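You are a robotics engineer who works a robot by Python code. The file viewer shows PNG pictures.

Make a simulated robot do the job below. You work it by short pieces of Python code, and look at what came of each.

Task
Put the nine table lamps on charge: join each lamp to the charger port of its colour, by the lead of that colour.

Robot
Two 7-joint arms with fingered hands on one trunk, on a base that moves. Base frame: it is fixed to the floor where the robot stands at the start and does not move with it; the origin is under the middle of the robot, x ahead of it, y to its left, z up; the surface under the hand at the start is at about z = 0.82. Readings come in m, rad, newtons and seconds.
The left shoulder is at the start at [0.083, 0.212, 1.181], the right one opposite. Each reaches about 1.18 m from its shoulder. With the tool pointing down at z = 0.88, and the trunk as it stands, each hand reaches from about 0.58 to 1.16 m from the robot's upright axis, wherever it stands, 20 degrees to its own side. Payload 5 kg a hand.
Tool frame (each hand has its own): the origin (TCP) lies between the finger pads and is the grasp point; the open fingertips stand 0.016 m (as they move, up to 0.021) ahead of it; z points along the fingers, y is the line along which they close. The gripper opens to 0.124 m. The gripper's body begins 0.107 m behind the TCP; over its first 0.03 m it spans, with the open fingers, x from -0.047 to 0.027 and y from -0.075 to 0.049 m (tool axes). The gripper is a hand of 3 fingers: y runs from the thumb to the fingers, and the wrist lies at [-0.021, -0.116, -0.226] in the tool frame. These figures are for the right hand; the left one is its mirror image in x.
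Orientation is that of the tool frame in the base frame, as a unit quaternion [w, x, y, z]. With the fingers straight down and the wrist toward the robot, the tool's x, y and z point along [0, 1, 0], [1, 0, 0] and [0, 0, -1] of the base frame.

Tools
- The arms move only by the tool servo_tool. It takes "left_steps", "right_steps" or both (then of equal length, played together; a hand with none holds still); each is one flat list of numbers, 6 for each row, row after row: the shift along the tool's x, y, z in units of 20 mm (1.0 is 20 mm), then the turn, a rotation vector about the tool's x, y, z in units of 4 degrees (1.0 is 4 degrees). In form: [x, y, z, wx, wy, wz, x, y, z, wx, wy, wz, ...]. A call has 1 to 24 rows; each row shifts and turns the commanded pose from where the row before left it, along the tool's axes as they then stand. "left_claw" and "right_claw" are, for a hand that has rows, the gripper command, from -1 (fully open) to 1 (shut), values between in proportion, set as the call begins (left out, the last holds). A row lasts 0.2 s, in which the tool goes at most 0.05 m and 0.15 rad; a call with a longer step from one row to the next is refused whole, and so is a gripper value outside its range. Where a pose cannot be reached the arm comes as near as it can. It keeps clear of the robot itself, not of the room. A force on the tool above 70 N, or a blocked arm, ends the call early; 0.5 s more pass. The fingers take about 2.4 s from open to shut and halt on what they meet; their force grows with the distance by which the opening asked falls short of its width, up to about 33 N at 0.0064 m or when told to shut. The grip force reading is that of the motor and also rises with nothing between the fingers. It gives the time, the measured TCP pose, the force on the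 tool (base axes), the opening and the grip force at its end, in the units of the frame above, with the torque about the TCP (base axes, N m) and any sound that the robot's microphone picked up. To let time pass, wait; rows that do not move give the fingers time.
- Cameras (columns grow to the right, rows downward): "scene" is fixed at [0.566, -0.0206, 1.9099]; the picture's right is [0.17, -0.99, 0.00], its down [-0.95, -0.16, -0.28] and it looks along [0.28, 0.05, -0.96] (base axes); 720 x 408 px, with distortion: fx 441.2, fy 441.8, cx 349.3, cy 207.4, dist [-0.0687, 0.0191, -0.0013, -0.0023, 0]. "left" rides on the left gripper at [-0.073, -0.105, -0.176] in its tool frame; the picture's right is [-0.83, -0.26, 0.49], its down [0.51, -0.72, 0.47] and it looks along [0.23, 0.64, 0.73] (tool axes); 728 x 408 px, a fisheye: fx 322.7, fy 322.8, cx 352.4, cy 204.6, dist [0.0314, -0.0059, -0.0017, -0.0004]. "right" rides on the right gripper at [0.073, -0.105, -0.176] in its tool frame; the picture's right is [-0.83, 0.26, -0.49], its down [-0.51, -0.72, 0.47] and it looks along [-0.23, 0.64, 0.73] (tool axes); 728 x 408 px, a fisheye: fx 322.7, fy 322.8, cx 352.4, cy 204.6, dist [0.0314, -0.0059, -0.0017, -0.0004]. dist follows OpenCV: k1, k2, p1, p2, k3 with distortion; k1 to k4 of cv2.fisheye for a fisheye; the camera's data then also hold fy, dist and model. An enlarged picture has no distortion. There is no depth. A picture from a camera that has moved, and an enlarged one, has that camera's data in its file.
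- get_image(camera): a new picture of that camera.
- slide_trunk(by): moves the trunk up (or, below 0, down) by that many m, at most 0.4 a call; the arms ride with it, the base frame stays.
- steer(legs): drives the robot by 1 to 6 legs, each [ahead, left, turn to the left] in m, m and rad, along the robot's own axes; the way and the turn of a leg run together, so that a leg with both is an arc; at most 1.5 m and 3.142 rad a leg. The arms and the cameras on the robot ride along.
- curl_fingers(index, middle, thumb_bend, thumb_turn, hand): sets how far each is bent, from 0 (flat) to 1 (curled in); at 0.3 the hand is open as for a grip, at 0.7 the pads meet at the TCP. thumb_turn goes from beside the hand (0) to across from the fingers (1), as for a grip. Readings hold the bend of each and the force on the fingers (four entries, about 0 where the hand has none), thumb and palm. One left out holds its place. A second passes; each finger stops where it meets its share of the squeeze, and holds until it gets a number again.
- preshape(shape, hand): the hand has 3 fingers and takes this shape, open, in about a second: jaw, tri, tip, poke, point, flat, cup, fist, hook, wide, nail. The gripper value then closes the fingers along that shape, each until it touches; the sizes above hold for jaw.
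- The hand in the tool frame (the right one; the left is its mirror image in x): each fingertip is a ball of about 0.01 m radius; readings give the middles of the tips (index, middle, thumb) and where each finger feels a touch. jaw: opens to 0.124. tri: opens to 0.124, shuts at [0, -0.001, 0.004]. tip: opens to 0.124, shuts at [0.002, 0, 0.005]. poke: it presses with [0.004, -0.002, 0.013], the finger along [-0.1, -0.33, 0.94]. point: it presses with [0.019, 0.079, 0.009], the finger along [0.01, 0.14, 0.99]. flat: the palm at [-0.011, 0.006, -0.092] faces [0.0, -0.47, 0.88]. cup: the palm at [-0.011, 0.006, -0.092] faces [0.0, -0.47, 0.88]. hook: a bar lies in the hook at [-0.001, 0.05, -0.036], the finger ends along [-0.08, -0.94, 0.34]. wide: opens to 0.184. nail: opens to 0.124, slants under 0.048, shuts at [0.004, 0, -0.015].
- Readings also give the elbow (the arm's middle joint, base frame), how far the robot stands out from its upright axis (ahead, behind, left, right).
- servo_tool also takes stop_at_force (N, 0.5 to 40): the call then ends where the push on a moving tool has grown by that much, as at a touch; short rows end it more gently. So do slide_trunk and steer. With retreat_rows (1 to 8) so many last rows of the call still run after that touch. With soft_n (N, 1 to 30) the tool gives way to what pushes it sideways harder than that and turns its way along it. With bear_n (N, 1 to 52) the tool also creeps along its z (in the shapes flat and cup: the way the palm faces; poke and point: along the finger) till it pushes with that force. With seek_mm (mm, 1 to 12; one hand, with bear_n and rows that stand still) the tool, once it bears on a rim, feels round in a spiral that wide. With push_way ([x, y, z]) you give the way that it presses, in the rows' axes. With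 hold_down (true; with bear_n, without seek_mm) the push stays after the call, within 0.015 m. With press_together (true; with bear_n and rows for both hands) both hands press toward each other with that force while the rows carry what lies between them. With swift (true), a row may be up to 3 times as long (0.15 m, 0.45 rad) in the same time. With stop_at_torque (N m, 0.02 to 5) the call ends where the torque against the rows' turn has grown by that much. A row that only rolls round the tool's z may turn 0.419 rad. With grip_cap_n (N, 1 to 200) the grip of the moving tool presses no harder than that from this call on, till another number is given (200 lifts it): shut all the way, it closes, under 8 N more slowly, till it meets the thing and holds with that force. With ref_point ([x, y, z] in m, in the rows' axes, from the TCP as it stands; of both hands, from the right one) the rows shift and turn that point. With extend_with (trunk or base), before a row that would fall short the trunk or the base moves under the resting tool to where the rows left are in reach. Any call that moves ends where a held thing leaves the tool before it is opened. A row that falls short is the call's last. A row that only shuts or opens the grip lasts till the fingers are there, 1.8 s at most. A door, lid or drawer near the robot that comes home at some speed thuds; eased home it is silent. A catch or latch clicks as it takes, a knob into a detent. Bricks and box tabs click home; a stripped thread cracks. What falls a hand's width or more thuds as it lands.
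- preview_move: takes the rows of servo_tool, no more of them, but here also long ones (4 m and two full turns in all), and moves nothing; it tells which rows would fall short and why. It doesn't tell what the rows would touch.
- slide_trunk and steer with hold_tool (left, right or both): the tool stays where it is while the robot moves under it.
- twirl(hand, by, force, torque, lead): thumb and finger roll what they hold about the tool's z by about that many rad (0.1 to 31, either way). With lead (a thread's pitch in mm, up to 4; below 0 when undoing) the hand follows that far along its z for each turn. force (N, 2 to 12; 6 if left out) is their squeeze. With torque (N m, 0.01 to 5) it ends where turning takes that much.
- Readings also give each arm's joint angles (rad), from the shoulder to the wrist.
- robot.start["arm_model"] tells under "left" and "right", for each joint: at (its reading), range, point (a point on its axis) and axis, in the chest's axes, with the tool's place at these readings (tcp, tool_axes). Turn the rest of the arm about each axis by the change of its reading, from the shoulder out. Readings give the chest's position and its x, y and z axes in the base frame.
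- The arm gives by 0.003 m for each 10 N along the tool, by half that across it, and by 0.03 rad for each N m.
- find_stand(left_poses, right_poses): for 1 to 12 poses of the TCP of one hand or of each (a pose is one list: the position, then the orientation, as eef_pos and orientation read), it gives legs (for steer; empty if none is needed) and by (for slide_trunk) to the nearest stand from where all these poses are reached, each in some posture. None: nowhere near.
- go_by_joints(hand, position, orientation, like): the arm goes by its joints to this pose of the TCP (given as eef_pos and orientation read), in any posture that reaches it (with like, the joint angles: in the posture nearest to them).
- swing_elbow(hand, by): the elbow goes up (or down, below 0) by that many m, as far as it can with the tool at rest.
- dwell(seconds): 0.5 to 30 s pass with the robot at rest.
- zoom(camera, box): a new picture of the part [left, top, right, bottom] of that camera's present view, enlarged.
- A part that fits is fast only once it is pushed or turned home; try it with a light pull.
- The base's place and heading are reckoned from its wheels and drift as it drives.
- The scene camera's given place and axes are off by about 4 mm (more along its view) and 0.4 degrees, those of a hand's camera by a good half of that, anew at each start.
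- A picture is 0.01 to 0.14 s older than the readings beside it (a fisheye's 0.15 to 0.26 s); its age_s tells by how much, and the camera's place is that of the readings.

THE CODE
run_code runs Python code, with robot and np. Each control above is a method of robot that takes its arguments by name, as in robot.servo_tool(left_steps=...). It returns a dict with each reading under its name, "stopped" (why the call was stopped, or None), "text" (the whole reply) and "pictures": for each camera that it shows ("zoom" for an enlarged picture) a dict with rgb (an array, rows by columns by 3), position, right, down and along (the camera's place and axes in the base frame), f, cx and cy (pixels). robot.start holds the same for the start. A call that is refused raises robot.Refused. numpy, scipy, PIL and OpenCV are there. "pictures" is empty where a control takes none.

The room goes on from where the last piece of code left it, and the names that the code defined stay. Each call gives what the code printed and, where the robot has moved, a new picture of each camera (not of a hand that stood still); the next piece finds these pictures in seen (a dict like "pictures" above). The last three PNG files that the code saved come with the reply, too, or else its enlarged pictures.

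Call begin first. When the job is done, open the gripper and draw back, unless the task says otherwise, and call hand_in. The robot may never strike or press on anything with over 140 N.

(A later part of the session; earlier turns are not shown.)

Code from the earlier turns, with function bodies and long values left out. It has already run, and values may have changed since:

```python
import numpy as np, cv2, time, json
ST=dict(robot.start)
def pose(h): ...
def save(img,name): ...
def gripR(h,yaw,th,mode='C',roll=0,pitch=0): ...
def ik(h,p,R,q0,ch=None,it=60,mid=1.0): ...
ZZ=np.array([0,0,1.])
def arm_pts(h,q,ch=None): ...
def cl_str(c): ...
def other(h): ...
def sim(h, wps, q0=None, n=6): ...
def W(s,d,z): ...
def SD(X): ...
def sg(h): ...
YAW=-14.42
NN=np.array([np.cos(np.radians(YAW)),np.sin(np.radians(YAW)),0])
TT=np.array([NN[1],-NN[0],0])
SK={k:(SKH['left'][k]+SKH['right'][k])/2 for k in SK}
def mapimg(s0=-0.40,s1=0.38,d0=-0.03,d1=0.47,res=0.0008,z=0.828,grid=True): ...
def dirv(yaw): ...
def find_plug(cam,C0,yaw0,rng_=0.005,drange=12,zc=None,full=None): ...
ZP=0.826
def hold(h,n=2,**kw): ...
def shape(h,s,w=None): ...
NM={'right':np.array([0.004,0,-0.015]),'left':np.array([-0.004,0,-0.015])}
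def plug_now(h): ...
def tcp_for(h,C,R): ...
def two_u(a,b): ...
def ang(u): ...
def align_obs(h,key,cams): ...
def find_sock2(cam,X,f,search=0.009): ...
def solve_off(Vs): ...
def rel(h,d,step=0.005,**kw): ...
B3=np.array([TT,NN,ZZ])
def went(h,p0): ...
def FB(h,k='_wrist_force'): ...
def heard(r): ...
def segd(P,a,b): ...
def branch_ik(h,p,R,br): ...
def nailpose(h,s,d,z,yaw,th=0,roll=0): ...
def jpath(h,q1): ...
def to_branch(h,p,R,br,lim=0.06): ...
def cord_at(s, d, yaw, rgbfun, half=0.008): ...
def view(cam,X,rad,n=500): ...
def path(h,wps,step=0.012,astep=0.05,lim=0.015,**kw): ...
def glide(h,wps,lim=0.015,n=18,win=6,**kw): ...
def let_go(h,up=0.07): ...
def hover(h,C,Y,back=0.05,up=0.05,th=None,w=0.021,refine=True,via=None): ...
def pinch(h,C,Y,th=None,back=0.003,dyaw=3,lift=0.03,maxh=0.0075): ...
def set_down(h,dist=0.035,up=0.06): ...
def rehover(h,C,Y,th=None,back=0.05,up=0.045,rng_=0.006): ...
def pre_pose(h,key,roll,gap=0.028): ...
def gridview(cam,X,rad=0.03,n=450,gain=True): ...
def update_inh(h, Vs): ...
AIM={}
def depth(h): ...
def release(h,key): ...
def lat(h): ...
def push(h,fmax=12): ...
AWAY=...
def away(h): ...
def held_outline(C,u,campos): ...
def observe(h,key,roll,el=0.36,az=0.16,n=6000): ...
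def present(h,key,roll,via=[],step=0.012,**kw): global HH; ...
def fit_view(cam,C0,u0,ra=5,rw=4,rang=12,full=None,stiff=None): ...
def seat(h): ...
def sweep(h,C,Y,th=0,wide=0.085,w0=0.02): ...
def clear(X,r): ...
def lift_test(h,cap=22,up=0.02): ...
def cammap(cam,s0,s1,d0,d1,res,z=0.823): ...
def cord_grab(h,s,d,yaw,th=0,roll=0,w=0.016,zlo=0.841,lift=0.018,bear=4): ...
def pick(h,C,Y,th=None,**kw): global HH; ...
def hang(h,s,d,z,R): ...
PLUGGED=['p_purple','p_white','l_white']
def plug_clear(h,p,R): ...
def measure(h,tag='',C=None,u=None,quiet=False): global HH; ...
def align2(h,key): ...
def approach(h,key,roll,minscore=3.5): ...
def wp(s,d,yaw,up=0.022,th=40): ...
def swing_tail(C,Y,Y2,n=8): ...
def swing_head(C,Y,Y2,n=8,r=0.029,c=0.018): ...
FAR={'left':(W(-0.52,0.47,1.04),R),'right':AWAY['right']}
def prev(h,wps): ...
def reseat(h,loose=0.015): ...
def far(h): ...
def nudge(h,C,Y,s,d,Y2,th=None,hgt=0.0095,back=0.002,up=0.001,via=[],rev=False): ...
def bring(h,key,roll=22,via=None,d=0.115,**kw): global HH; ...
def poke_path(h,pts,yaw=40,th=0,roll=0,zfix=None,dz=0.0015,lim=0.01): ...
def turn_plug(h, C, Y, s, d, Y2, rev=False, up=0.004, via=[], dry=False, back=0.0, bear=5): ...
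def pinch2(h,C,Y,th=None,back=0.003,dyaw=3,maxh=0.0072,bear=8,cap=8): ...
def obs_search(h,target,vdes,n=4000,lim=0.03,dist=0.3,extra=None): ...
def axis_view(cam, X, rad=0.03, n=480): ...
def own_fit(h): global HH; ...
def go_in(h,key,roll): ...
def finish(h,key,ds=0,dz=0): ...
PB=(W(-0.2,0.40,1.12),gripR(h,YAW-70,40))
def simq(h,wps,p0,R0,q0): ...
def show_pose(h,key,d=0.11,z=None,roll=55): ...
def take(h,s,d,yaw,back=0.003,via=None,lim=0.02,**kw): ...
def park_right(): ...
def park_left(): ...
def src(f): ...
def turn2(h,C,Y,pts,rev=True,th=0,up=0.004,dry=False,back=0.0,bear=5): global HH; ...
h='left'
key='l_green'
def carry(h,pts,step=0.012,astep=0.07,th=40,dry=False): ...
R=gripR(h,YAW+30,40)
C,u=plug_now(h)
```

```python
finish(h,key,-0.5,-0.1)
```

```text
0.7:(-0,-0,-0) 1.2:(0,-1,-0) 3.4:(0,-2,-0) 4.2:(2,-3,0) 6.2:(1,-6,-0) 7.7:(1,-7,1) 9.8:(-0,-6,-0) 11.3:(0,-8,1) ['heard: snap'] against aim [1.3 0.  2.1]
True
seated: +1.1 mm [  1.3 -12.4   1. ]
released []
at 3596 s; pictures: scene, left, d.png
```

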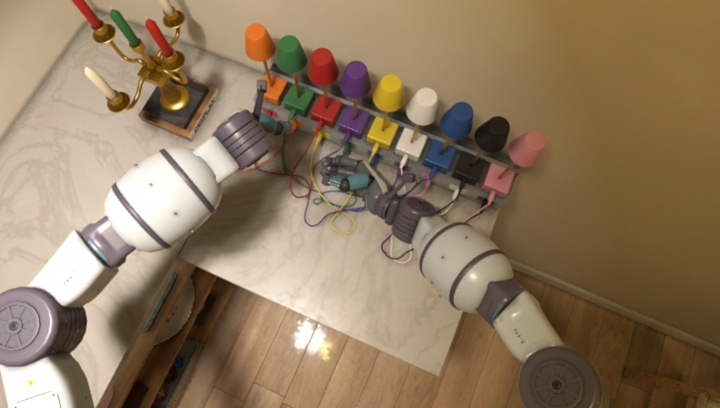

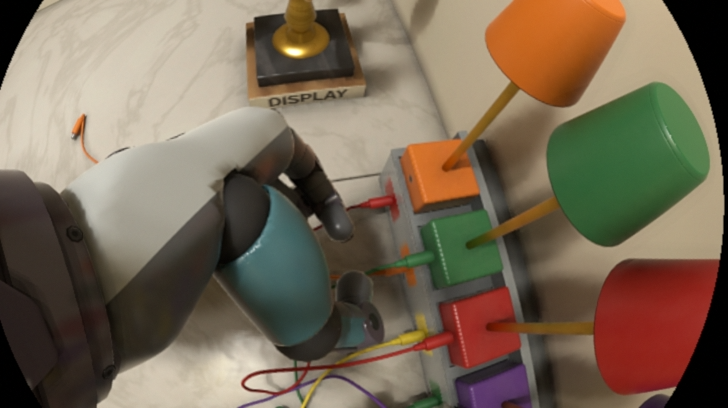

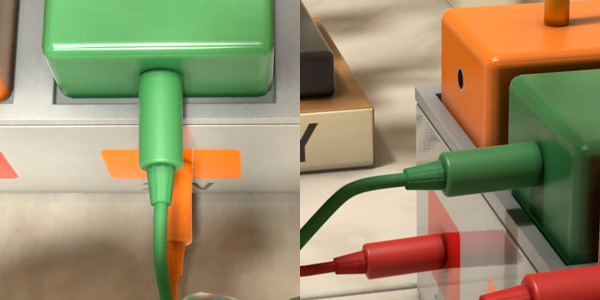

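```python
park_right()
p,R=pose('left'); s=SD(p); path('left',[(W(s[0],0.2,1.03),R),PB],step=0.04,astep=0.13); hold('left')
C,Y,im=find_plug('scene',W(-0.516,0.446,ZP),YAW-110,0.008,20); print(SD(C),Y-YAW); save(im,'a.png')
save(mapimg(-0.70,-0.10,-0.03,0.55,0.0007),'m.png')
```

```text
path right err [ 0.8 -0.  -0.9] 0.48 F [-0.1 -0.1  0.6] []
path left err [ 1.  -0.2  2.4] 0.39 F [-0.1 -0.1 -0.6] []
plug scene [-525.2  450.8  826. ] yaw -107.4 score 2.85
[-0.5252  0.4508  0.826 ] -93.02892521491826
at 3603 s; pictures: scene, right, left, a.png, m.png
```

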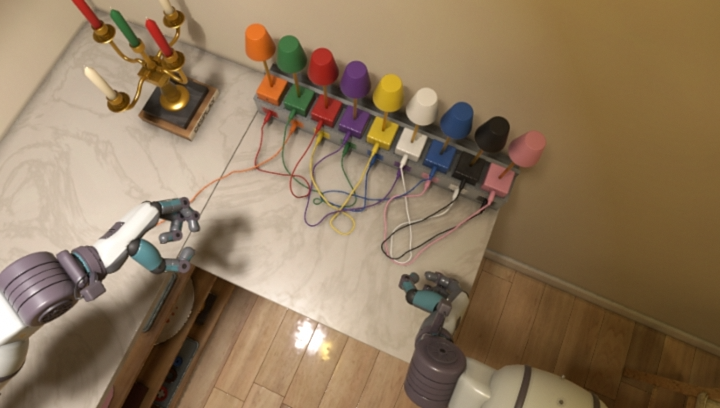

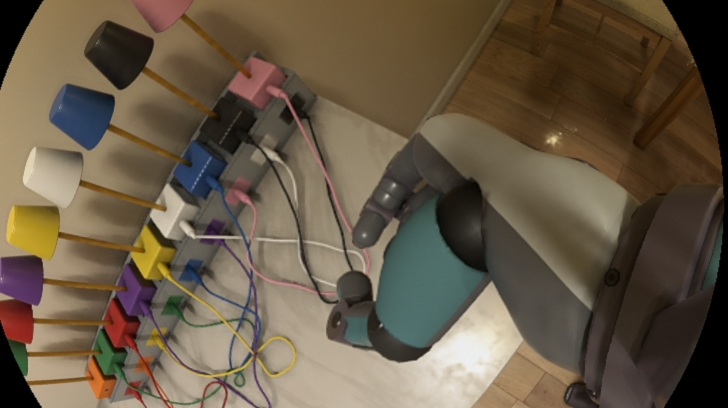

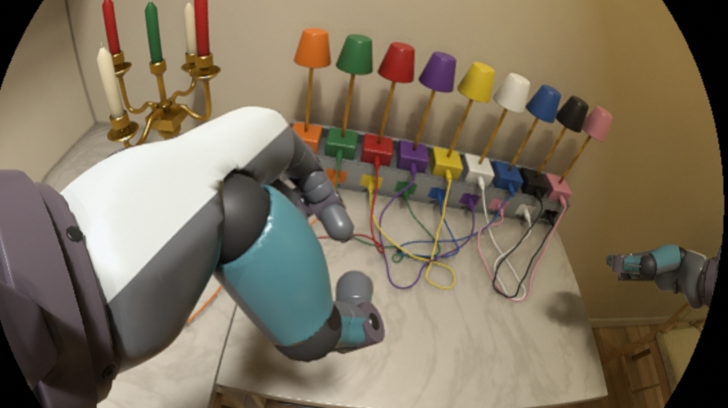

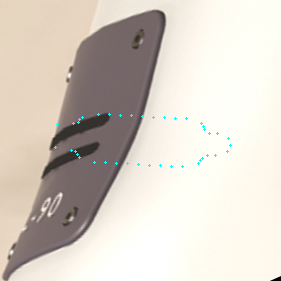

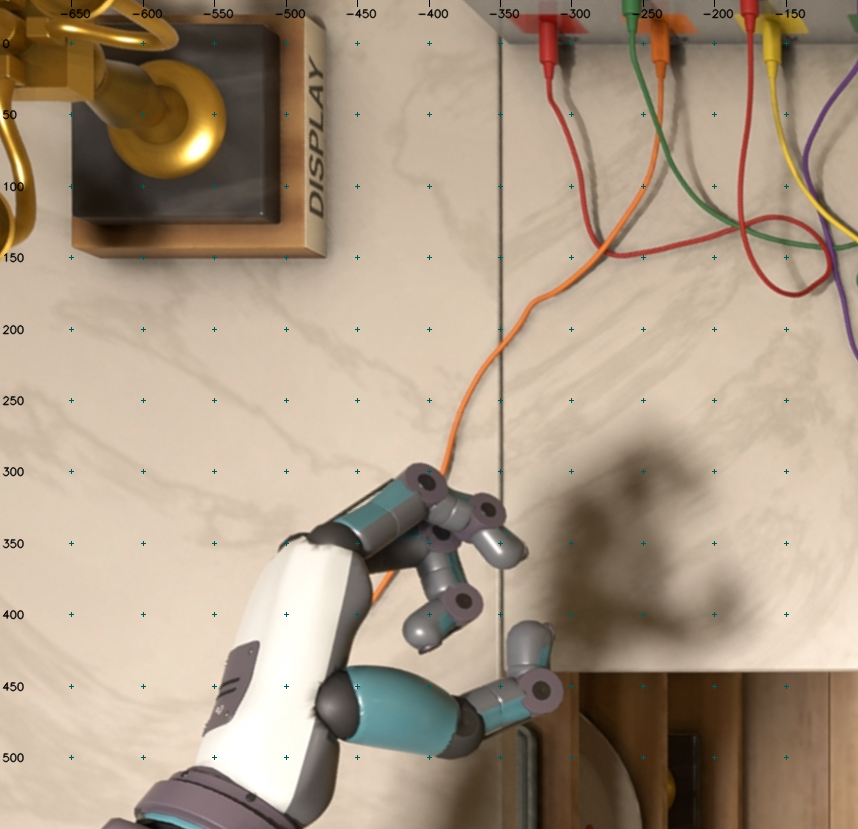

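```python
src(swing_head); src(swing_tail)
path('left',[(W(-0.22,0.58,1.08),gripR('left',YAW+10,40))],step=0.04,astep=0.13); hold('left')
C,Y,im=find_plug('scene',W(-0.516,0.446,ZP),YAW-110,0.008,20); print(SD(C),Y-YAW); save(im,'a.png')
save(mapimg(-0.68,-0.30,0.25,0.55,0.0005),'m.png')
```

```text
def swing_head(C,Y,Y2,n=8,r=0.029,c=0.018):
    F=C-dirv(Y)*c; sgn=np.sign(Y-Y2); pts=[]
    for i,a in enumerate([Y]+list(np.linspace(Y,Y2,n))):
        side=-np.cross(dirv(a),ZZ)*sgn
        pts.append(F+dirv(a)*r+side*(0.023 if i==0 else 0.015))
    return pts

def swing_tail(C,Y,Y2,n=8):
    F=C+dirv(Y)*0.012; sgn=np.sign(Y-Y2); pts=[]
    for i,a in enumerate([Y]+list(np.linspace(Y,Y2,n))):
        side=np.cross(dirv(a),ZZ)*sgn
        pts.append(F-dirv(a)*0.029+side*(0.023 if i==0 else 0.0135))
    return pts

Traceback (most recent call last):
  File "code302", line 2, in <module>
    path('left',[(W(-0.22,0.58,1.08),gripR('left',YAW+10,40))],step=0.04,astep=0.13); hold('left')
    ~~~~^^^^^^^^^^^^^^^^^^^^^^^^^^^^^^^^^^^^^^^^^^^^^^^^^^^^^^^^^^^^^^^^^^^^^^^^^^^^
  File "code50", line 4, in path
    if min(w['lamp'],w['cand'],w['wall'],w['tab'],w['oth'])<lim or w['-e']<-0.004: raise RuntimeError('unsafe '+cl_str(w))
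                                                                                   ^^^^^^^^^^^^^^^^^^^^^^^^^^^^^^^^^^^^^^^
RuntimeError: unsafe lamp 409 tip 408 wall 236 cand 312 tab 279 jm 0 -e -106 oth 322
at 3603 s; pictures: none, as the robot has not moved
```

```python
print(SD(AWAY['left'][0]),SD(FAR['left'][0]))
for nm,P in {'a':(W(-0.45,0.66,1.10),gripR('left',YAW-20,40)),'b':(W(-0.5,0.66,1.08),gripR('left',YAW+0,40)),'away':AWAY['left'],'far':FAR['left']}.items():
    w,q=sim('left',[P]); print(nm,cl_str(w),np.round(q,2))
```

```text
[-0.33  0.4   1.03] [-0.52  0.47  1.04]
a lamp 402 tip 406 wall 246 cand 290 tab 276 jm 177 -e -0 oth 410 [ 2.13  2.13 -1.4   2.33 -1.92  0.92 -1.58]
b lamp 403 tip 406 wall 246 cand 284 tab 273 jm 156 -e -0 oth 415 [ 2.1   2.06 -1.43  2.35 -2.23  1.12 -1.15]
away lamp 356 tip 371 wall 242 cand 180 tab 205 jm 518 -e -0 oth 422 [ 2.15  1.38 -1.55  1.75 -1.27  1.06 -2.19]
far lamp 375 tip 384 wall 132 cand 178 tab 215 jm 374 -e -0 oth 423 [ 2.08  1.45 -1.44  1.38 -1.11  1.26 -2.63]
at 3603 s; pictures: none, as the robot has not moved
```

```python
path('left',[(W(-0.45,0.66,1.10),gripR('left',YAW-20,40))],step=0.04,astep=0.13); hold('left')
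C,Y,im=find_plug('scene',W(-0.516,0.446,ZP),YAW-110,0.008,20); print(SD(C),Y-YAW); save(im,'a.png')
save(mapimg(-0.68,-0.30,0.25,0.55,0.0005),'m.png')
```

```text
path left err [ 0.8  1.6 -0.4] 0.24 F [-0.4  0.5  0.4] []
plug scene [-515.5  442.6  826. ] yaw -124.7 score 7.93
[-0.5155  0.4426  0.826 ] -110.28398834600492
at 3606 s; pictures: scene, left, a.png, m.png
```

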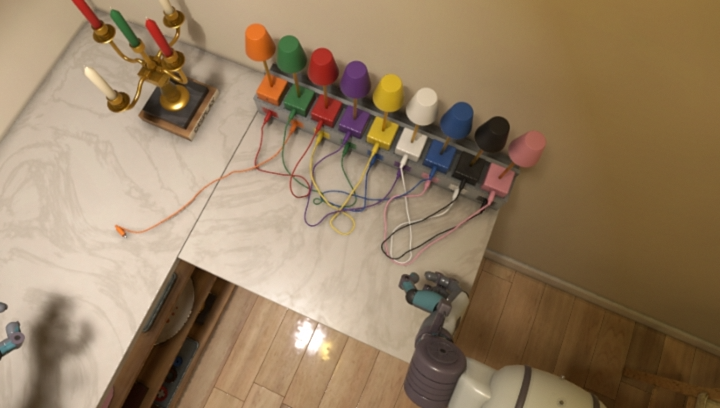

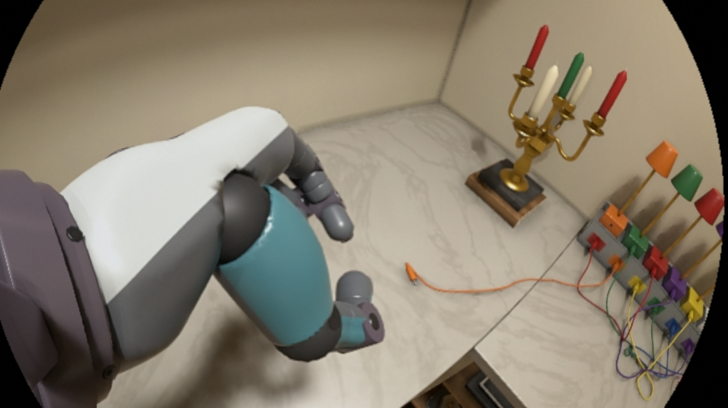

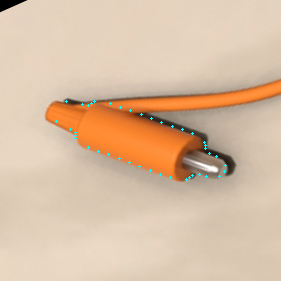

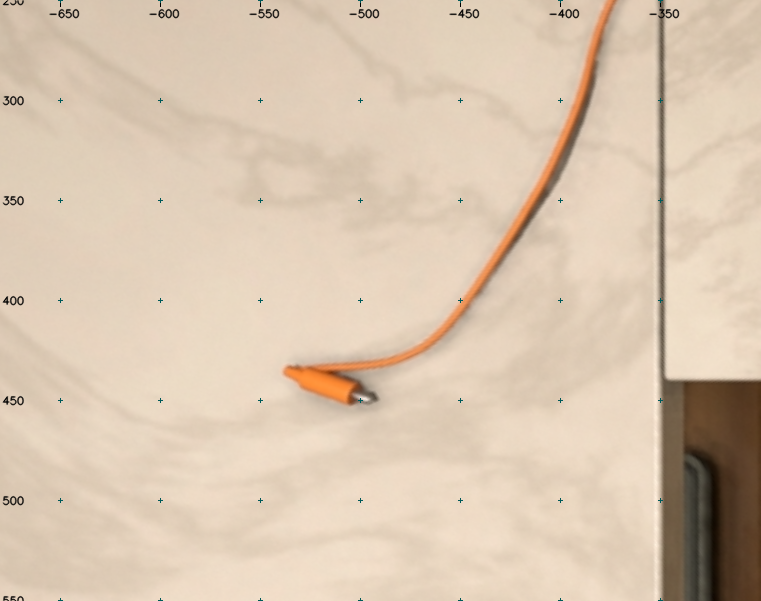

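```python
pts=[W(-0.468,0.446,ZP),W(-0.488,0.4385,ZP)]+swing_head(C,Y,Y-175,n=15)[2:]
print([tuple((SD(x)[:2]*1000).round(0)) for x in pts])
poke_path('left',pts,yaw=10)
p,R=pose('left'); path('left',[(W(-0.45,0.66,1.10),gripR('left',YAW-20,40))],step=0.04,astep=0.13); shape('left','nail',0.021); hold('left')
save(mapimg(-0.68,-0.30,0.25,0.55,0.0005),'m.png')
```

```text
[(np.float64(-468.0), np.float64(446.0)), (np.float64(-488.0), np.float64(438.0)), (np.float64(-500.0), np.float64(439.0)), (np.float64(-501.0), np.float64(446.0)), (np.float64(-504.0), np.float64(453.0)), (np.float64(-509.0), np.float64(459.0)), (np.float64(-514.0), np.float64(463.0)), (np.float64(-520.0), np.float64(467.0)), (np.float64(-527.0), np.float64(469.0)), (np.float64(-534.0), np.float64(469.0)), (np.float64(-541.0), np.float64(468.0)), (np.float64(-548.0), np.float64(465.0)), (np.float64(-554.0), np.float64(461.0)), (np.float64(-558.0), np.float64(456.0)), (np.float64(-562.0), np.float64(450.0)), (np.float64(-564.0), np.float64(443.0))]
plan lamp 374 tip 451 wall 265 cand 172 tab 46 jm 206 -e -0 oth 485
path left err [ 1.5 -2.4 -0.6] 0.21 F [ 0.4 -0.3  0.9] []
STOPPED stopped in row 13 (left hand): the force on the tool changed by as much as was asked; the commanded pose now lies on the row's line, as far along as the tool got
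tip at [-465.7  446.3  831.4] None
path left err [ 1.7  1.8 -0.8] 0.41 F [-0.3  0.7  0.4] []
at 3639 s; pictures: scene, left, m.png
```

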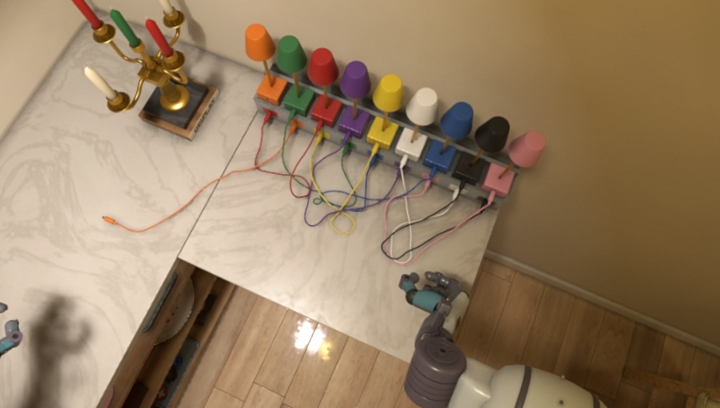

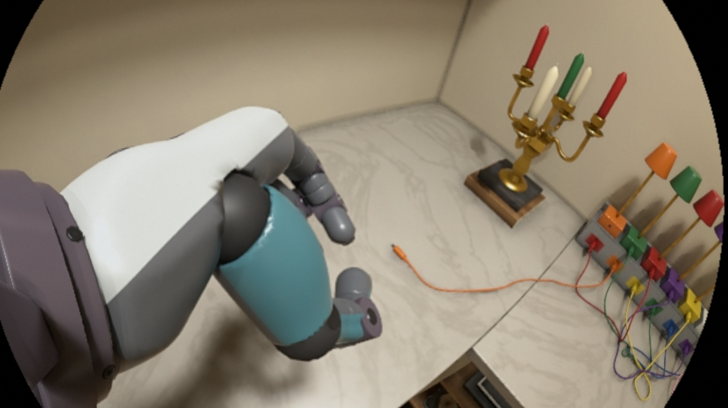

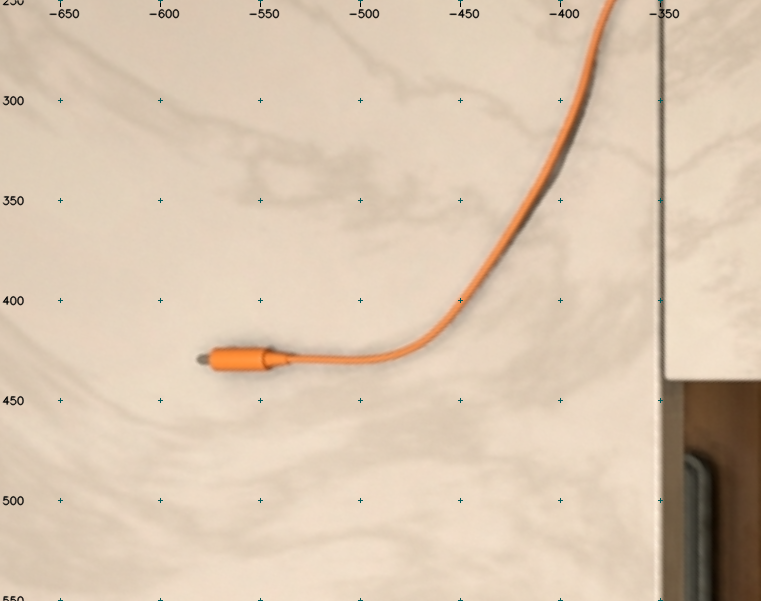

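```python
C,Y,im=find_plug('scene',W(-0.560,0.429,ZP),YAW+90,0.006,12); print(SD(C),Y-YAW); save(im,'a.png')
for y in (60,70,80,90,93):
    R=gripR(h,YAW+y,40); w,q=sim(h,[(C+ZZ*0.13-dirv(Y)*0.05-R@NM[h],R),(C+ZZ*0.05-dirv(Y)*0.05-R@NM[h],R),(C+ZZ*0.004-R@NM[h],R)]); print(y,cl_str(w),np.round(q,2))
```

```text
plug scene [-559.7  430.   826. ] yaw 75.8 score 8.27
[-0.5597  0.43    0.826 ] 90.26654343737947
60 lamp 337 tip 426 wall 262 cand 134 tab 9 jm 0 -e -1 oth 438 [ 2.06  1.05 -1.94  1.56 -2.32  1.74  0.08]
70 lamp 304 tip 422 wall 261 cand 110 tab 9 jm 0 -e -10 oth 437 [ 2.15  0.96 -2.08  1.46 -2.13  1.76  0.21]
80 lamp 274 tip 427 wall 255 cand 88 tab 9 jm 0 -e -19 oth 432 [ 2.19  0.88 -2.17  1.34 -1.95  1.78  0.31]
90 lamp 247 tip 431 wall 247 cand 68 tab 9 jm 0 -e -27 oth 428 [ 2.19  0.8  -2.22  1.2  -1.8   1.81  0.38]
93 lamp 240 tip 432 wall 244 cand 63 tab 9 jm 0 -e -28 oth 427 [ 2.19  0.78 -2.23  1.16 -1.75  1.82  0.39]
at 3639 s; pictures: a.png
```

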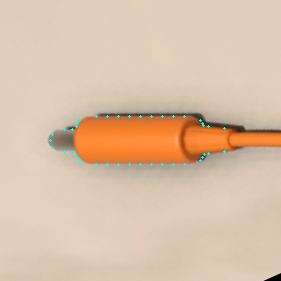

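```python
pts=swing_head(C,Y,Y-52,n=6)
poke_path('left',pts,yaw=10)
path('left',[(W(-0.45,0.66,1.10),gripR('left',YAW-20,40))],step=0.04,astep=0.13); shape('left','nail',0.021); hold('left')
save(mapimg(-0.68,-0.30,0.25,0.55,0.0005),'m.png')
```

```text
plan lamp 370 tip 460 wall 261 cand 145 tab 46 jm 243 -e -0 oth 515
path left err [ 1.4  0.6 -1.7] 0.33 F [-0.  -0.6  0. ] []
STOPPED stopped in row 15 (left hand): the force on the tool changed by as much as was asked; the commanded pose now lies on the row's line, as far along as the tool got
tip at [-570.7  454.3  830.3] [[-0.0085, 0.004, 0.0146], None, None]
path left err [-0.4 -3.2  0. ] 0.3 F [-0.6  0.2 -0.3] []
at 3667 s; pictures: scene, left, m.png
```

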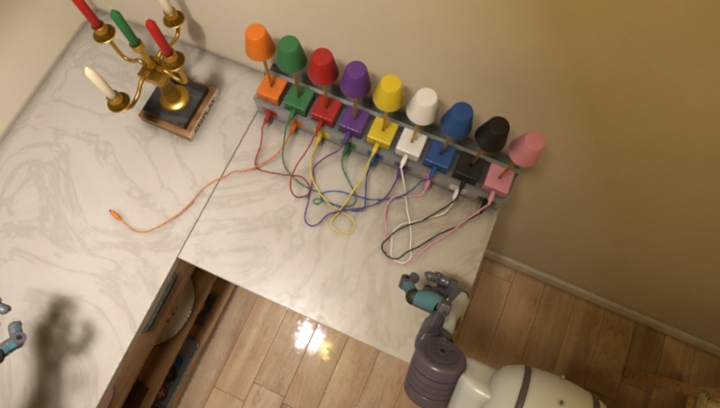

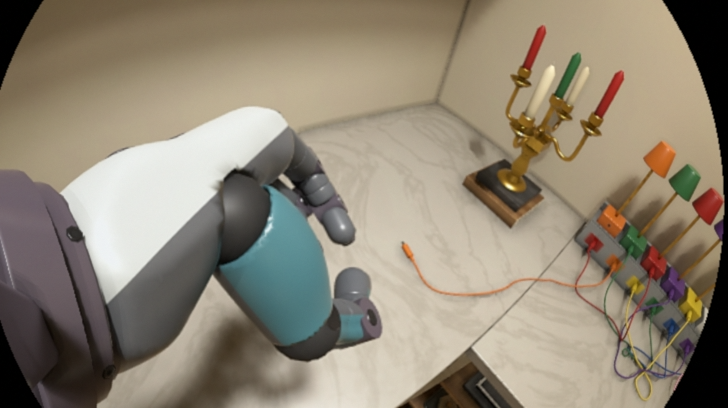

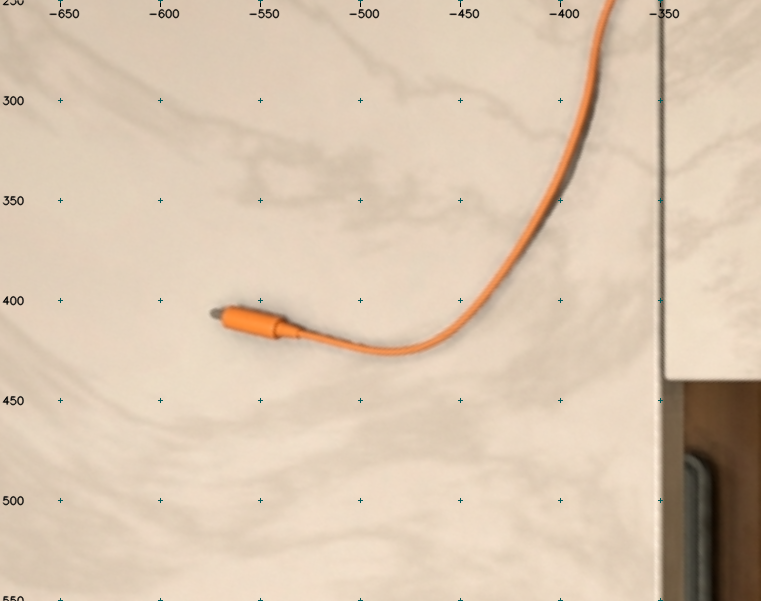

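```python
C,Y,im=find_plug('scene',W(-0.553,0.411,ZP),YAW+76,0.006,12); print(SD(C),Y-YAW); save(im,'a.png')
pts=[(-0.54,0.37,45),(-0.49,0.315,10),(-0.455,0.27,-10)]
for th in (0,20,30,40):
    print(th,end=' '); turn2(h,C,Y,pts,rev=False,th=th,dry=True)
R=gripR(h,Y+3,40)
for hv in (0.08,0.05):
    w,q=sim(h,[(C+ZZ*0.13-R@NM[h],gripR(h,Y-30,40)),(C+ZZ*hv-dirv(Y)*0.04-R@NM[h],R),(C+ZZ*0.004-R@NM[h],R)]); print(cl_str(w),np.round(q,2))
print(branch_ik(h,C+ZZ*0.004-R@NM[h],R,'A')[:2])
```

```text
plug scene [-553.7  411.5  826. ] yaw 62.2 score 8.32
[-0.5537  0.4115  0.826 ] 76.58609471700737
0 lamp 205 tip 279 wall 254 cand 0 tab 31 jm 0 -e -9 oth 441 [ 2.21  0.88 -2.    1.4  -2.11  1.34 -1.31]
20 lamp 268 tip 274 wall 259 cand 42 tab 26 jm 0 -e -9 oth 451 [ 2.17  1.03 -1.96  1.57 -2.32  1.1  -1.02]
30 lamp 270 tip 271 wall 261 cand 48 tab 21 jm 0 -e -11 oth 449 [ 2.15  1.08 -1.98  1.63 -2.47  0.98 -0.83]
40 lamp 269 tip 269 wall 262 cand 50 tab 15 jm 0 -e -15 oth 433 [ 2.14  1.12 -2.02  1.67 -2.66  0.87 -0.59]
lamp 259 tip 417 wall 262 cand 76 tab 9 jm 0 -e -10 oth 447 [ 2.1   0.87 -2.02  1.3  -2.03  1.84  0.27]
lamp 259 tip 420 wall 262 cand 76 tab 9 jm 0 -e -5 oth 447 [ 2.08  0.88 -1.97  1.3  -2.06  1.86  0.26]
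(0.2096972782795372, array([ 2.167 ,  0.8492, -2.1315,  1.3039, -1.9643,  1.7974,  0.2916]))
at 3667 s; pictures: a.png
```

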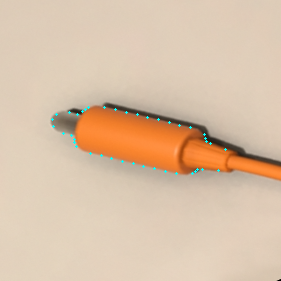

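```python
R=gripR(h,Y+3,40); p0,R0=pose(h)
R1=gripR(h,YAW+0,40); R2=gripR(h,YAW+40,40)
via=[(W(-0.52,0.46,1.02),R1),(C+ZZ*0.11-dirv(Y)*0.02-R2@NM[h],R2)]
simq(h,via+[(C+ZZ*0.13-dirv(Y)*0.05-R@NM[h],R),(C+ZZ*0.05-dirv(Y)*0.05-R@NM[h],R),(C+ZZ*0.004-R@NM[h],R)],p0,R0,ST[h+'_joint angles'])
print()
simq(h,via+[(C+ZZ*0.05-dirv(Y)*0.04-R@NM[h],R),(C+ZZ*0.004-R@NM[h],R),(C+ZZ*0.035-R@NM[h],R)],p0,R0,ST[h+'_joint angles'])
print(prev(h,via+[(C+ZZ*0.05-dirv(Y)*0.04-R@NM[h],R),(C+ZZ*0.004-R@NM[h],R)]))
```

```text
lamp 500 tip 480 wall 262 cand 217 tab 213 jm 201 -e -0 [ 1.87  1.6  -1.33  2.06 -2.42  1.18 -0.94]
lamp 384 tip 423 wall 268 cand 158 tab 115 jm 265 -e -0 [ 1.97  1.22 -1.6   1.81 -2.52  1.74 -0.29]
lamp 273 tip 421 wall 255 cand 117 tab 121 jm 73 -e -0 [ 2.44  0.87 -2.25  1.52 -1.83  1.93  0.34]
lamp 268 tip 421 wall 270 cand 117 tab 55 jm 113 -e -0 [ 2.3   0.86 -2.22  1.47 -1.87  1.86  0.39]
lamp 259 tip 425 wall 294 cand 76 tab 9 jm 178 -e -0 [ 2.17  0.85 -2.14  1.3  -1.96  1.79  0.29]

lamp 500 tip 480 wall 262 cand 217 tab 213 jm 201 -e -0 [ 1.87  1.6  -1.33  2.06 -2.42  1.18 -0.94]
lamp 384 tip 423 wall 268 cand 158 tab 115 jm 265 -e -0 [ 1.97  1.22 -1.6   1.81 -2.52  1.74 -0.29]
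lamp 269 tip 422 wall 274 cand 108 tab 55 jm 133 -e -0 [ 2.28  0.87 -2.17  1.45 -1.91  1.87  0.36]
lamp 259 tip 426 wall 295 cand 76 tab 9 jm 179 -e -0 [ 2.17  0.85 -2.14  1.3  -1.96  1.79  0.29]
lamp 261 tip 431 wall 295 cand 76 tab 24 jm 182 -e -0 [ 2.23  0.86 -2.15  1.33 -1.95  1.82  0.28]
12 every row is in reach
left fingertips at the last pose, as now bent (base frame): [[0.74, 0.633, 0.831], [0.745, 0.586, 0.851], [0.776, 0.613, 0.832]]
None
at 3667 s; pictures: scene
```

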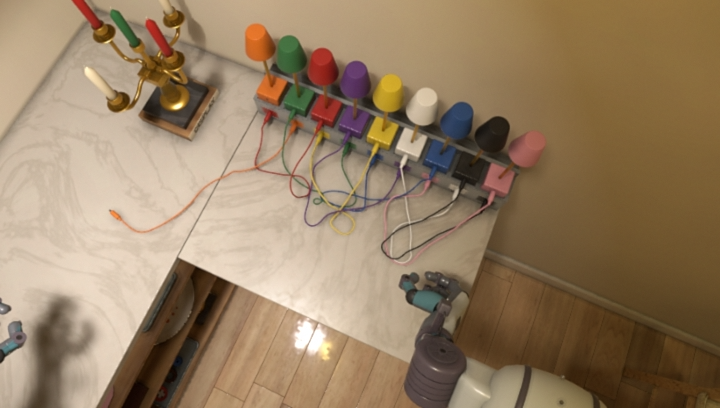

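```python
path(h,via,step=0.03,astep=0.11); hold(h)
shape(h,'nail',0.021)
path(h,[(C+ZZ*0.05-dirv(Y)*0.045-R@NM[h],R)],step=0.015,astep=0.08); hold(h,2)
C,Y,im2=find_plug(h,C,Y,0.006,8)
C,Y,im3=rehover(h,C,Y,back=0.042,up=0.04,rng_=0.003); save(np.hstack([im2,im3]),'a.png')
pick(h,C,Y,back=0.0045); own_fit(h)
```

```text
path left err [-0.5 -0.   0.9] 0.32 F [ 0.7 -0.4  0.1] []
path left err [1.  1.6 0.4] 0.57 F [0.1 0.4 0.2] []
plug left [-549.4  412.6  826. ] yaw 62.7 score 7.36
plug left [-549.5  411.7  826. ] yaw 61.8 score 7.86
STOPPED stopped in row 13 (left hand): the force on the tool changed by as much as was asked; the commanded pose now lies on the row's line, as far along as the tool got
nails off (along, across, up) [-0.   0.5  5.6] [None, None, [0.0034, -0.0246, -0.0067]]
pressed [-0.3 -0.6  4.3] [None, None, [0.0026, -0.0231, -0.0069]] [0.6 1.1 9. ]
l t 3686.0 SD [-550.5  409.9  815.4] F [1.7, -0.2, 8.0] open 0.0054 grip 8.4 ff [6.9, 0.0, 0.0, 0.0, 13.8, 0.1]
   tips [-0.0057, 0.0093, -0.0153] [-0.0047, -0.0172, -0.0175] touch [[-0.0042, 0.0034, -0.0129], None, [-0.0009, -0.014, -0.0102]] stopped None
closed [-0.8 -1.9  3.4]
grip 7.8 [[-0.0036, 0.003, -0.0118], None, [-0.0036, -0.0081, -0.0115]]
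own view 6.34 [ 3.9 -2.6 -0.5] squeeze 8.2
at 3690 s; pictures: scene, left, a.png, p.png
```

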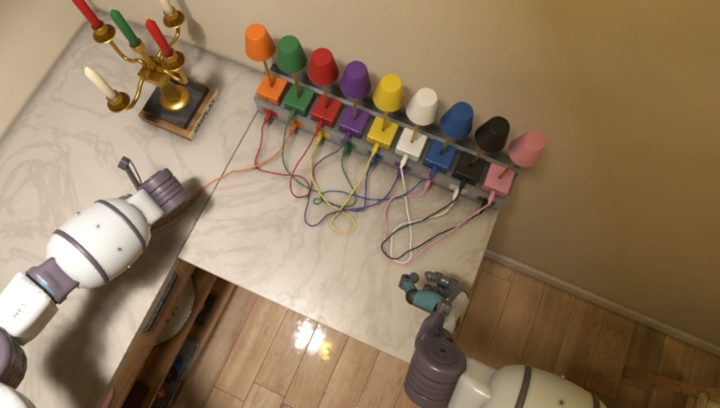

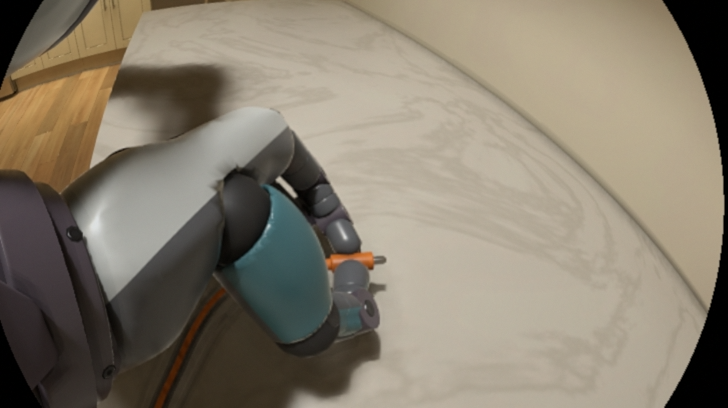

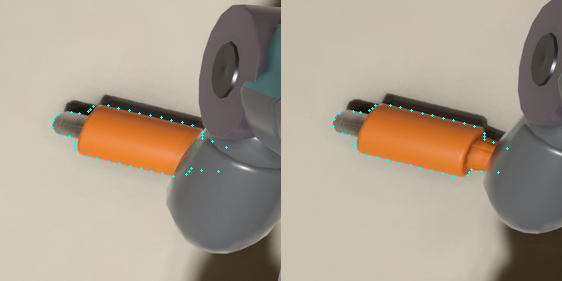

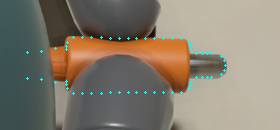

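```python
key='l_orange'
pts=[(-0.52,0.385,0.872,40),(-0.44,0.30,0.89,10),(-0.35,0.20,0.915,0)]
carry(h,pts,step=0.012)
w,q=sim(h,[show_pose(h,key,0.115),pre_pose(h,key,24,0.045),pre_pose(h,key,24,-0.009)]); print(cl_str(w))
for rl in (10,18,24): print(rl,cl_str(sim(h,[pre_pose(h,key,rl,0.045),pre_pose(h,key,rl,-0.009)])[0]))
```

```text
lamp 212 tip 189 wall 262 cand 88 tab 40 jm 206 -e -0 oth 350 [ 2.21  0.92 -1.95  1.7  -2.51  1.24 -0.49]
path left err [0.5 1.6 0.1] 0.38 F [-0.3 -0.6 -0.1] []
[[-0.0034, 0.0026, -0.0118], None, [-0.0035, -0.0086, -0.0125]] [0.2 0.1 0.8]
lamp 23 tip -5 wall 80 cand 52 tab 87 jm 583 -e -0 oth 366
10 lamp 19 tip -5 wall 80 cand 59 tab 96 jm 484 -e -0 oth 321
18 lamp 21 tip -5 wall 80 cand 55 tab 91 jm 524 -e -0 oth 341
24 lamp 23 tip -5 wall 80 cand 52 tab 87 jm 554 -e -0 oth 348
at 3698 s; pictures: scene, left
```

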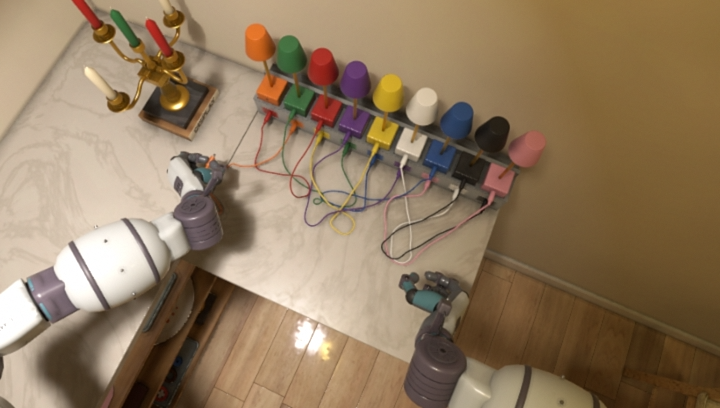

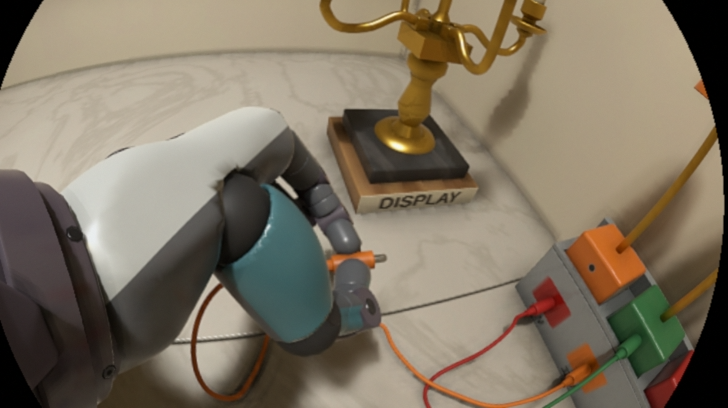

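```python
def observe(h,key,roll,el=0.40,az=0.16,n=6000,dist=0.42):
    o=other(h); X=SK[key]-NN*0.05
    p,R=pre_pose(h,key,roll,-0.009); q,e,mg,_=ik(h,p,R,ST[h+'_joint angles'],it=30); ex=arm_pts(h,q); print('final pose',cl_str(clear(*ex)),'jm %.2f e %.4f'%(mg,e))
    b=obs_search(o,X,TT*sg(o)-NN*az+ZZ*el,extra=ex,lim=0.05,n=n,dist=dist)
    if b: path(o,[b],step=0.035,astep=0.12); hold(o)
bring(h,key,22,via=[])
```

```text
lamp 22 tip -5 wall 80 cand 53 tab 88 jm 583 -e -0 oth 362 [ 2.15  0.5  -1.82  0.95 -1.94  1.04 -0.79]
path left err [ 0.  -0.1  1.3] 0.3 F [ 0.6  0.8 -0.1] []
[[-0.0042, 0.003, -0.0126], None, [-0.0029, -0.008, -0.0119]]
final pose lamp 21 tip -5 wall 80 cand 60 tab 92 jm 0.74 e 0.0000
obs cost 0.01 cam [0.078  0.1068 1.072 ] tcp [-0.0862  0.1402  0.9231] lamp 87 tip 119 wall 171 cand 334 tab 55 jm 307 -e -0 oth 140
path right err [ 0.1  1.  -0.3] 0.28 F [-0.3 -0.6 -0.5] []
 [6.0, 6.7] in hand [-8.5 -4.3 -9.3] [-0.832 -0.067  0.551] tilt 33.5 yaw +4.0 pitch +1.4
  side view offset [ 0.1 -2.9 -0.1]
 [6.5, 6.6] in hand [-8.1 -4.5 -9.4] [-0.836 -0.063  0.545] tilt 33.1 yaw +4.4 pitch +1.5
  side view offset [ 0.1 -2.7 -0.1]
12 {} lamp 18 tip -3 wall 82 cand 56 tab 95 jm 584 -e -0 oth 129
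22 {'p_red': 26} lamp 20 tip -3 wall 82 cand 51 tab 88 jm 631 -e -0 oth 153
30 {'p_red': 23} lamp 22 tip -3 wall 82 cand 48 tab 82 jm 689 -e -0 oth 164
at 3705 s; pictures: scene, right, left, b.png
```

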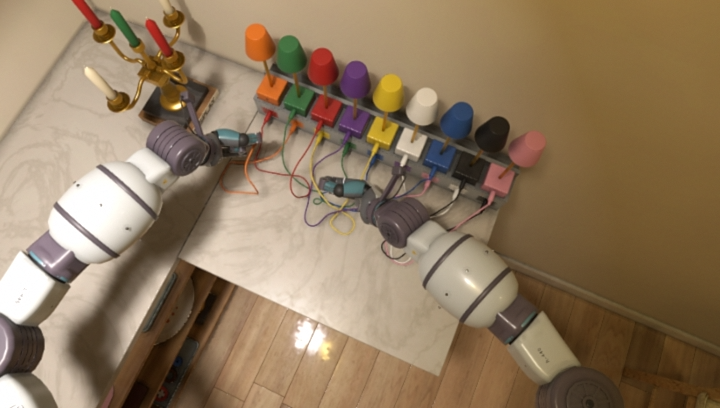

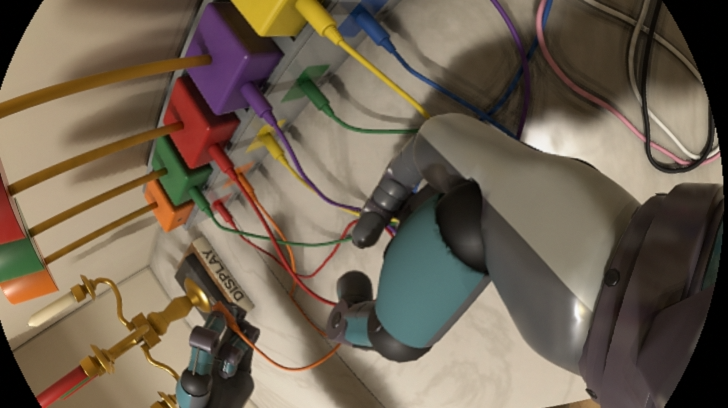

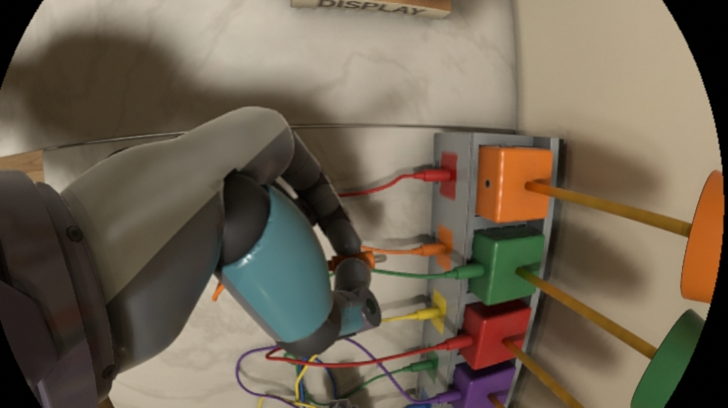

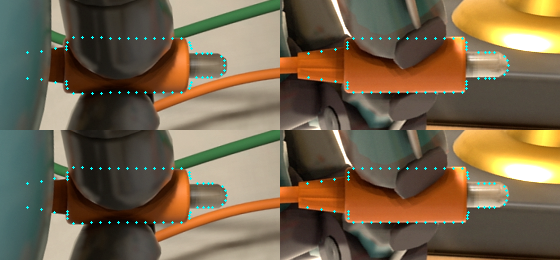

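```python
go_in(h,key,22)
print(hold(h,2).get(h+'_touch'))
```

```text
path left err [1.2 0.4 0.5] 0.21 F [-0.6 -1.   0.5] []
lamp 20 tip -3 wall 82 cand 50 tab 88 jm 613 -e -0 oth 154 {'p_red': 26}
  left score 5.74 x [-0.9 -0.3 -0.1] sock 0.90 [0.7 0.  2.1] wn [ 0.99 -0.17] e -0.2
  right score 6.50 x [ 0.   1.9 -0. ] sock 0.96 [-2.  -0.  -4.7] wn [ 0.38 -0.92] e -0.6
 off [-0.1  0.   0.6] gaps [22.2 23.5] lsq [ 0.  22.8  0.6]
 left over [ 1.1  0.  -0.2] gap 3.3
[[-0.0035, 0.0027, -0.011], None, [-0.0043, -0.0081, -0.0112]]
at 3715 s; pictures: scene, left, b.png, c.png
```

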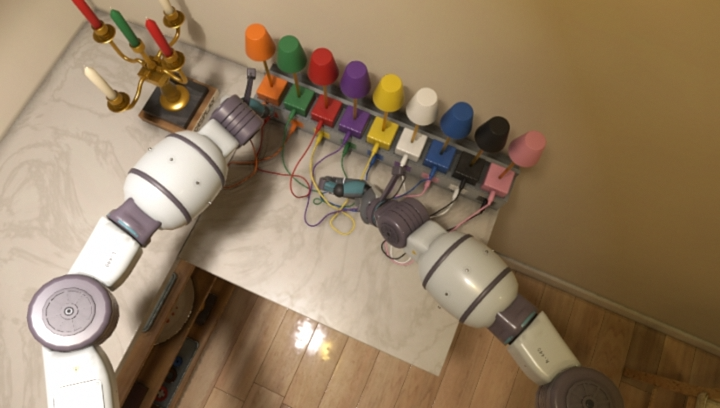

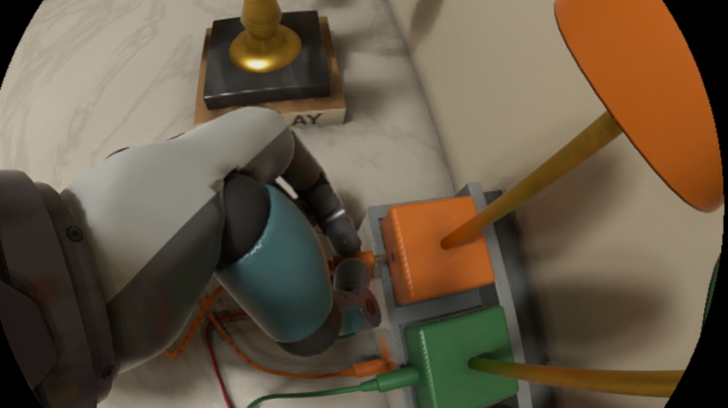

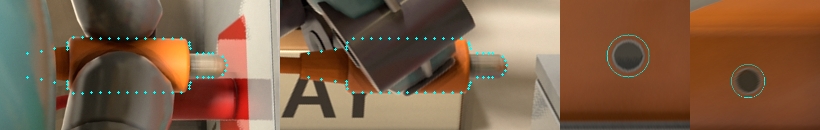

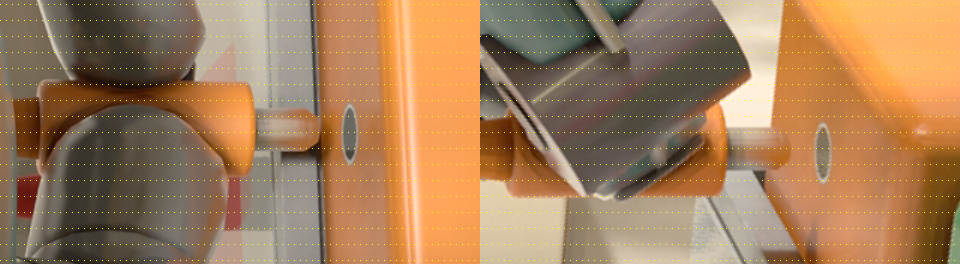

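```python
finish(h,key,0.45,-0.2)
```

```text
-2.3:(-0,0,-0) -0.4:(0,-0,-0) 1.0:(0,-0,-0) 3.1:(-0,-1,-0) 5.8:(1,-1,0) 6.4:(2,-4,-0) 6.2:(2,-8,0) 8.8:(2,-7,1) 10.1:(2,-6,-0) 10.4:(1,-9,0) ['heard: snap'] against aim [ 0.7  0.  -0.7]
True
seated: +1.1 mm [  1.4 -11.9   0.3]
released []
at 3741 s; pictures: scene, left, d.png
```

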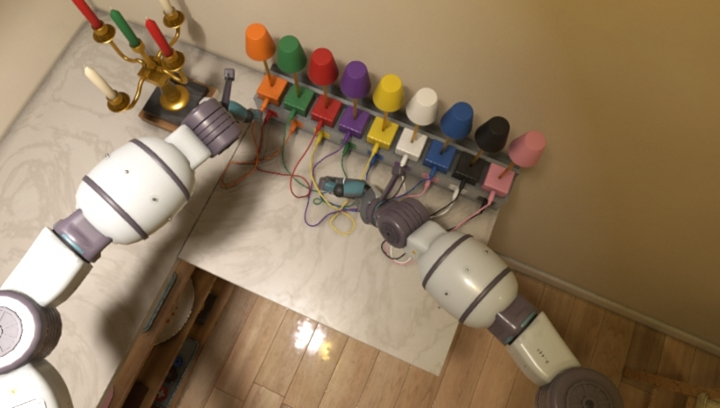

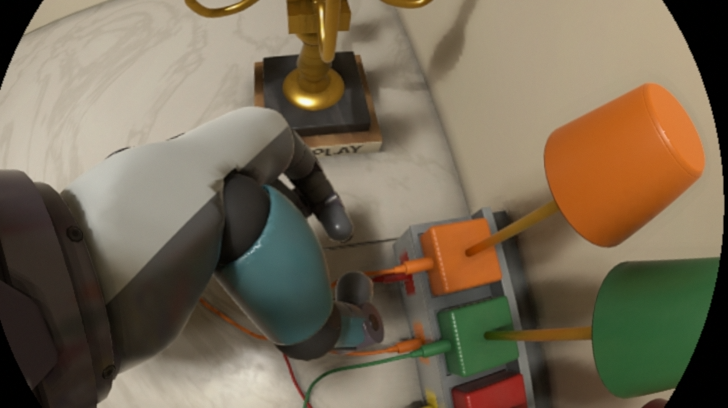

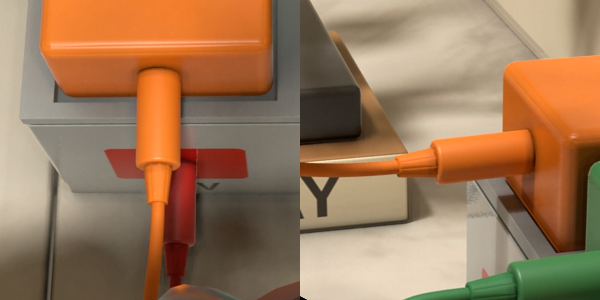

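```python
park_right()
p,R=pose('left'); s=SD(p); path('left',[(W(-0.27,0.2,1.02),R),(W(-0.30,0.36,1.06),gripR('left',YAW-20,40))],step=0.03,astep=0.11); hold('left',3)
print(len(PLUGGED),PLUGGED)
def sheet(cam,keys,n=200,rad=0.03):
    out=[]
    for k in keys:
        try: im=np.ascontiguousarray(gridview(cam,SK[k]-NN*0.012,rad,n))
        except Exception as e: im=np.zeros((n,n,3),np.uint8)
        cv2.putText(im,k,(4,14),0,0.45,(255,255,255),2,cv2.LINE_AA); cv2.putText(im,k,(4,14),0,0.45,(0,0,0),1,cv2.LINE_AA); out.append(im)
    return out
LK=sorted([k for k in SK if k[0]=='l'],key=lambda k:SD(SK[k])[0]); PK=sorted([k for k in SK if k[0]=='p'],key=lambda k:SD(SK[k])[0])
print(LK,PK)
a=sheet('right',LK+PK,n=220); save(np.vstack([np.hstack(a[i:i+6]) for i in (0,6,12)]),'a.png')
a=sheet('left',LK+PK,n=220); save(np.vstack([np.hstack(a[i:i+6]) for i in (0,6,12)]),'b.png')
save(mapimg(-0.42,0.40,-0.10,0.32,0.0006),'m.png')
```

```text
path right err [1.6 0.2 0.3] 0.13 F [ 0.5 -0.6  0.4] []
path left err [-0.8 -2.  -0.5] 0.27 F [-0.6 -1.2  0.3] []
18 ['p_purple', 'p_white', 'l_white', 'p_pink', 'l_blue', 'l_black', 'p_black', 'l_pink', 'p_blue', 'p_green', 'l_purple', 'p_red', 'p_yellow', 'l_yellow', 'l_red', 'p_orange', 'l_green', 'l_orange']
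['l_orange', 'l_green', 'l_red', 'l_purple', 'l_yellow', 'l_white', 'l_blue', 'l_black', 'l_pink'] ['p_red', 'p_orange', 'p_yellow', 'p_green', 'p_blue', 'p_purple', 'p_pink', 'p_white', 'p_black']
at 3748 s; pictures: scene, right, left, a.png, b.png, m.png
```

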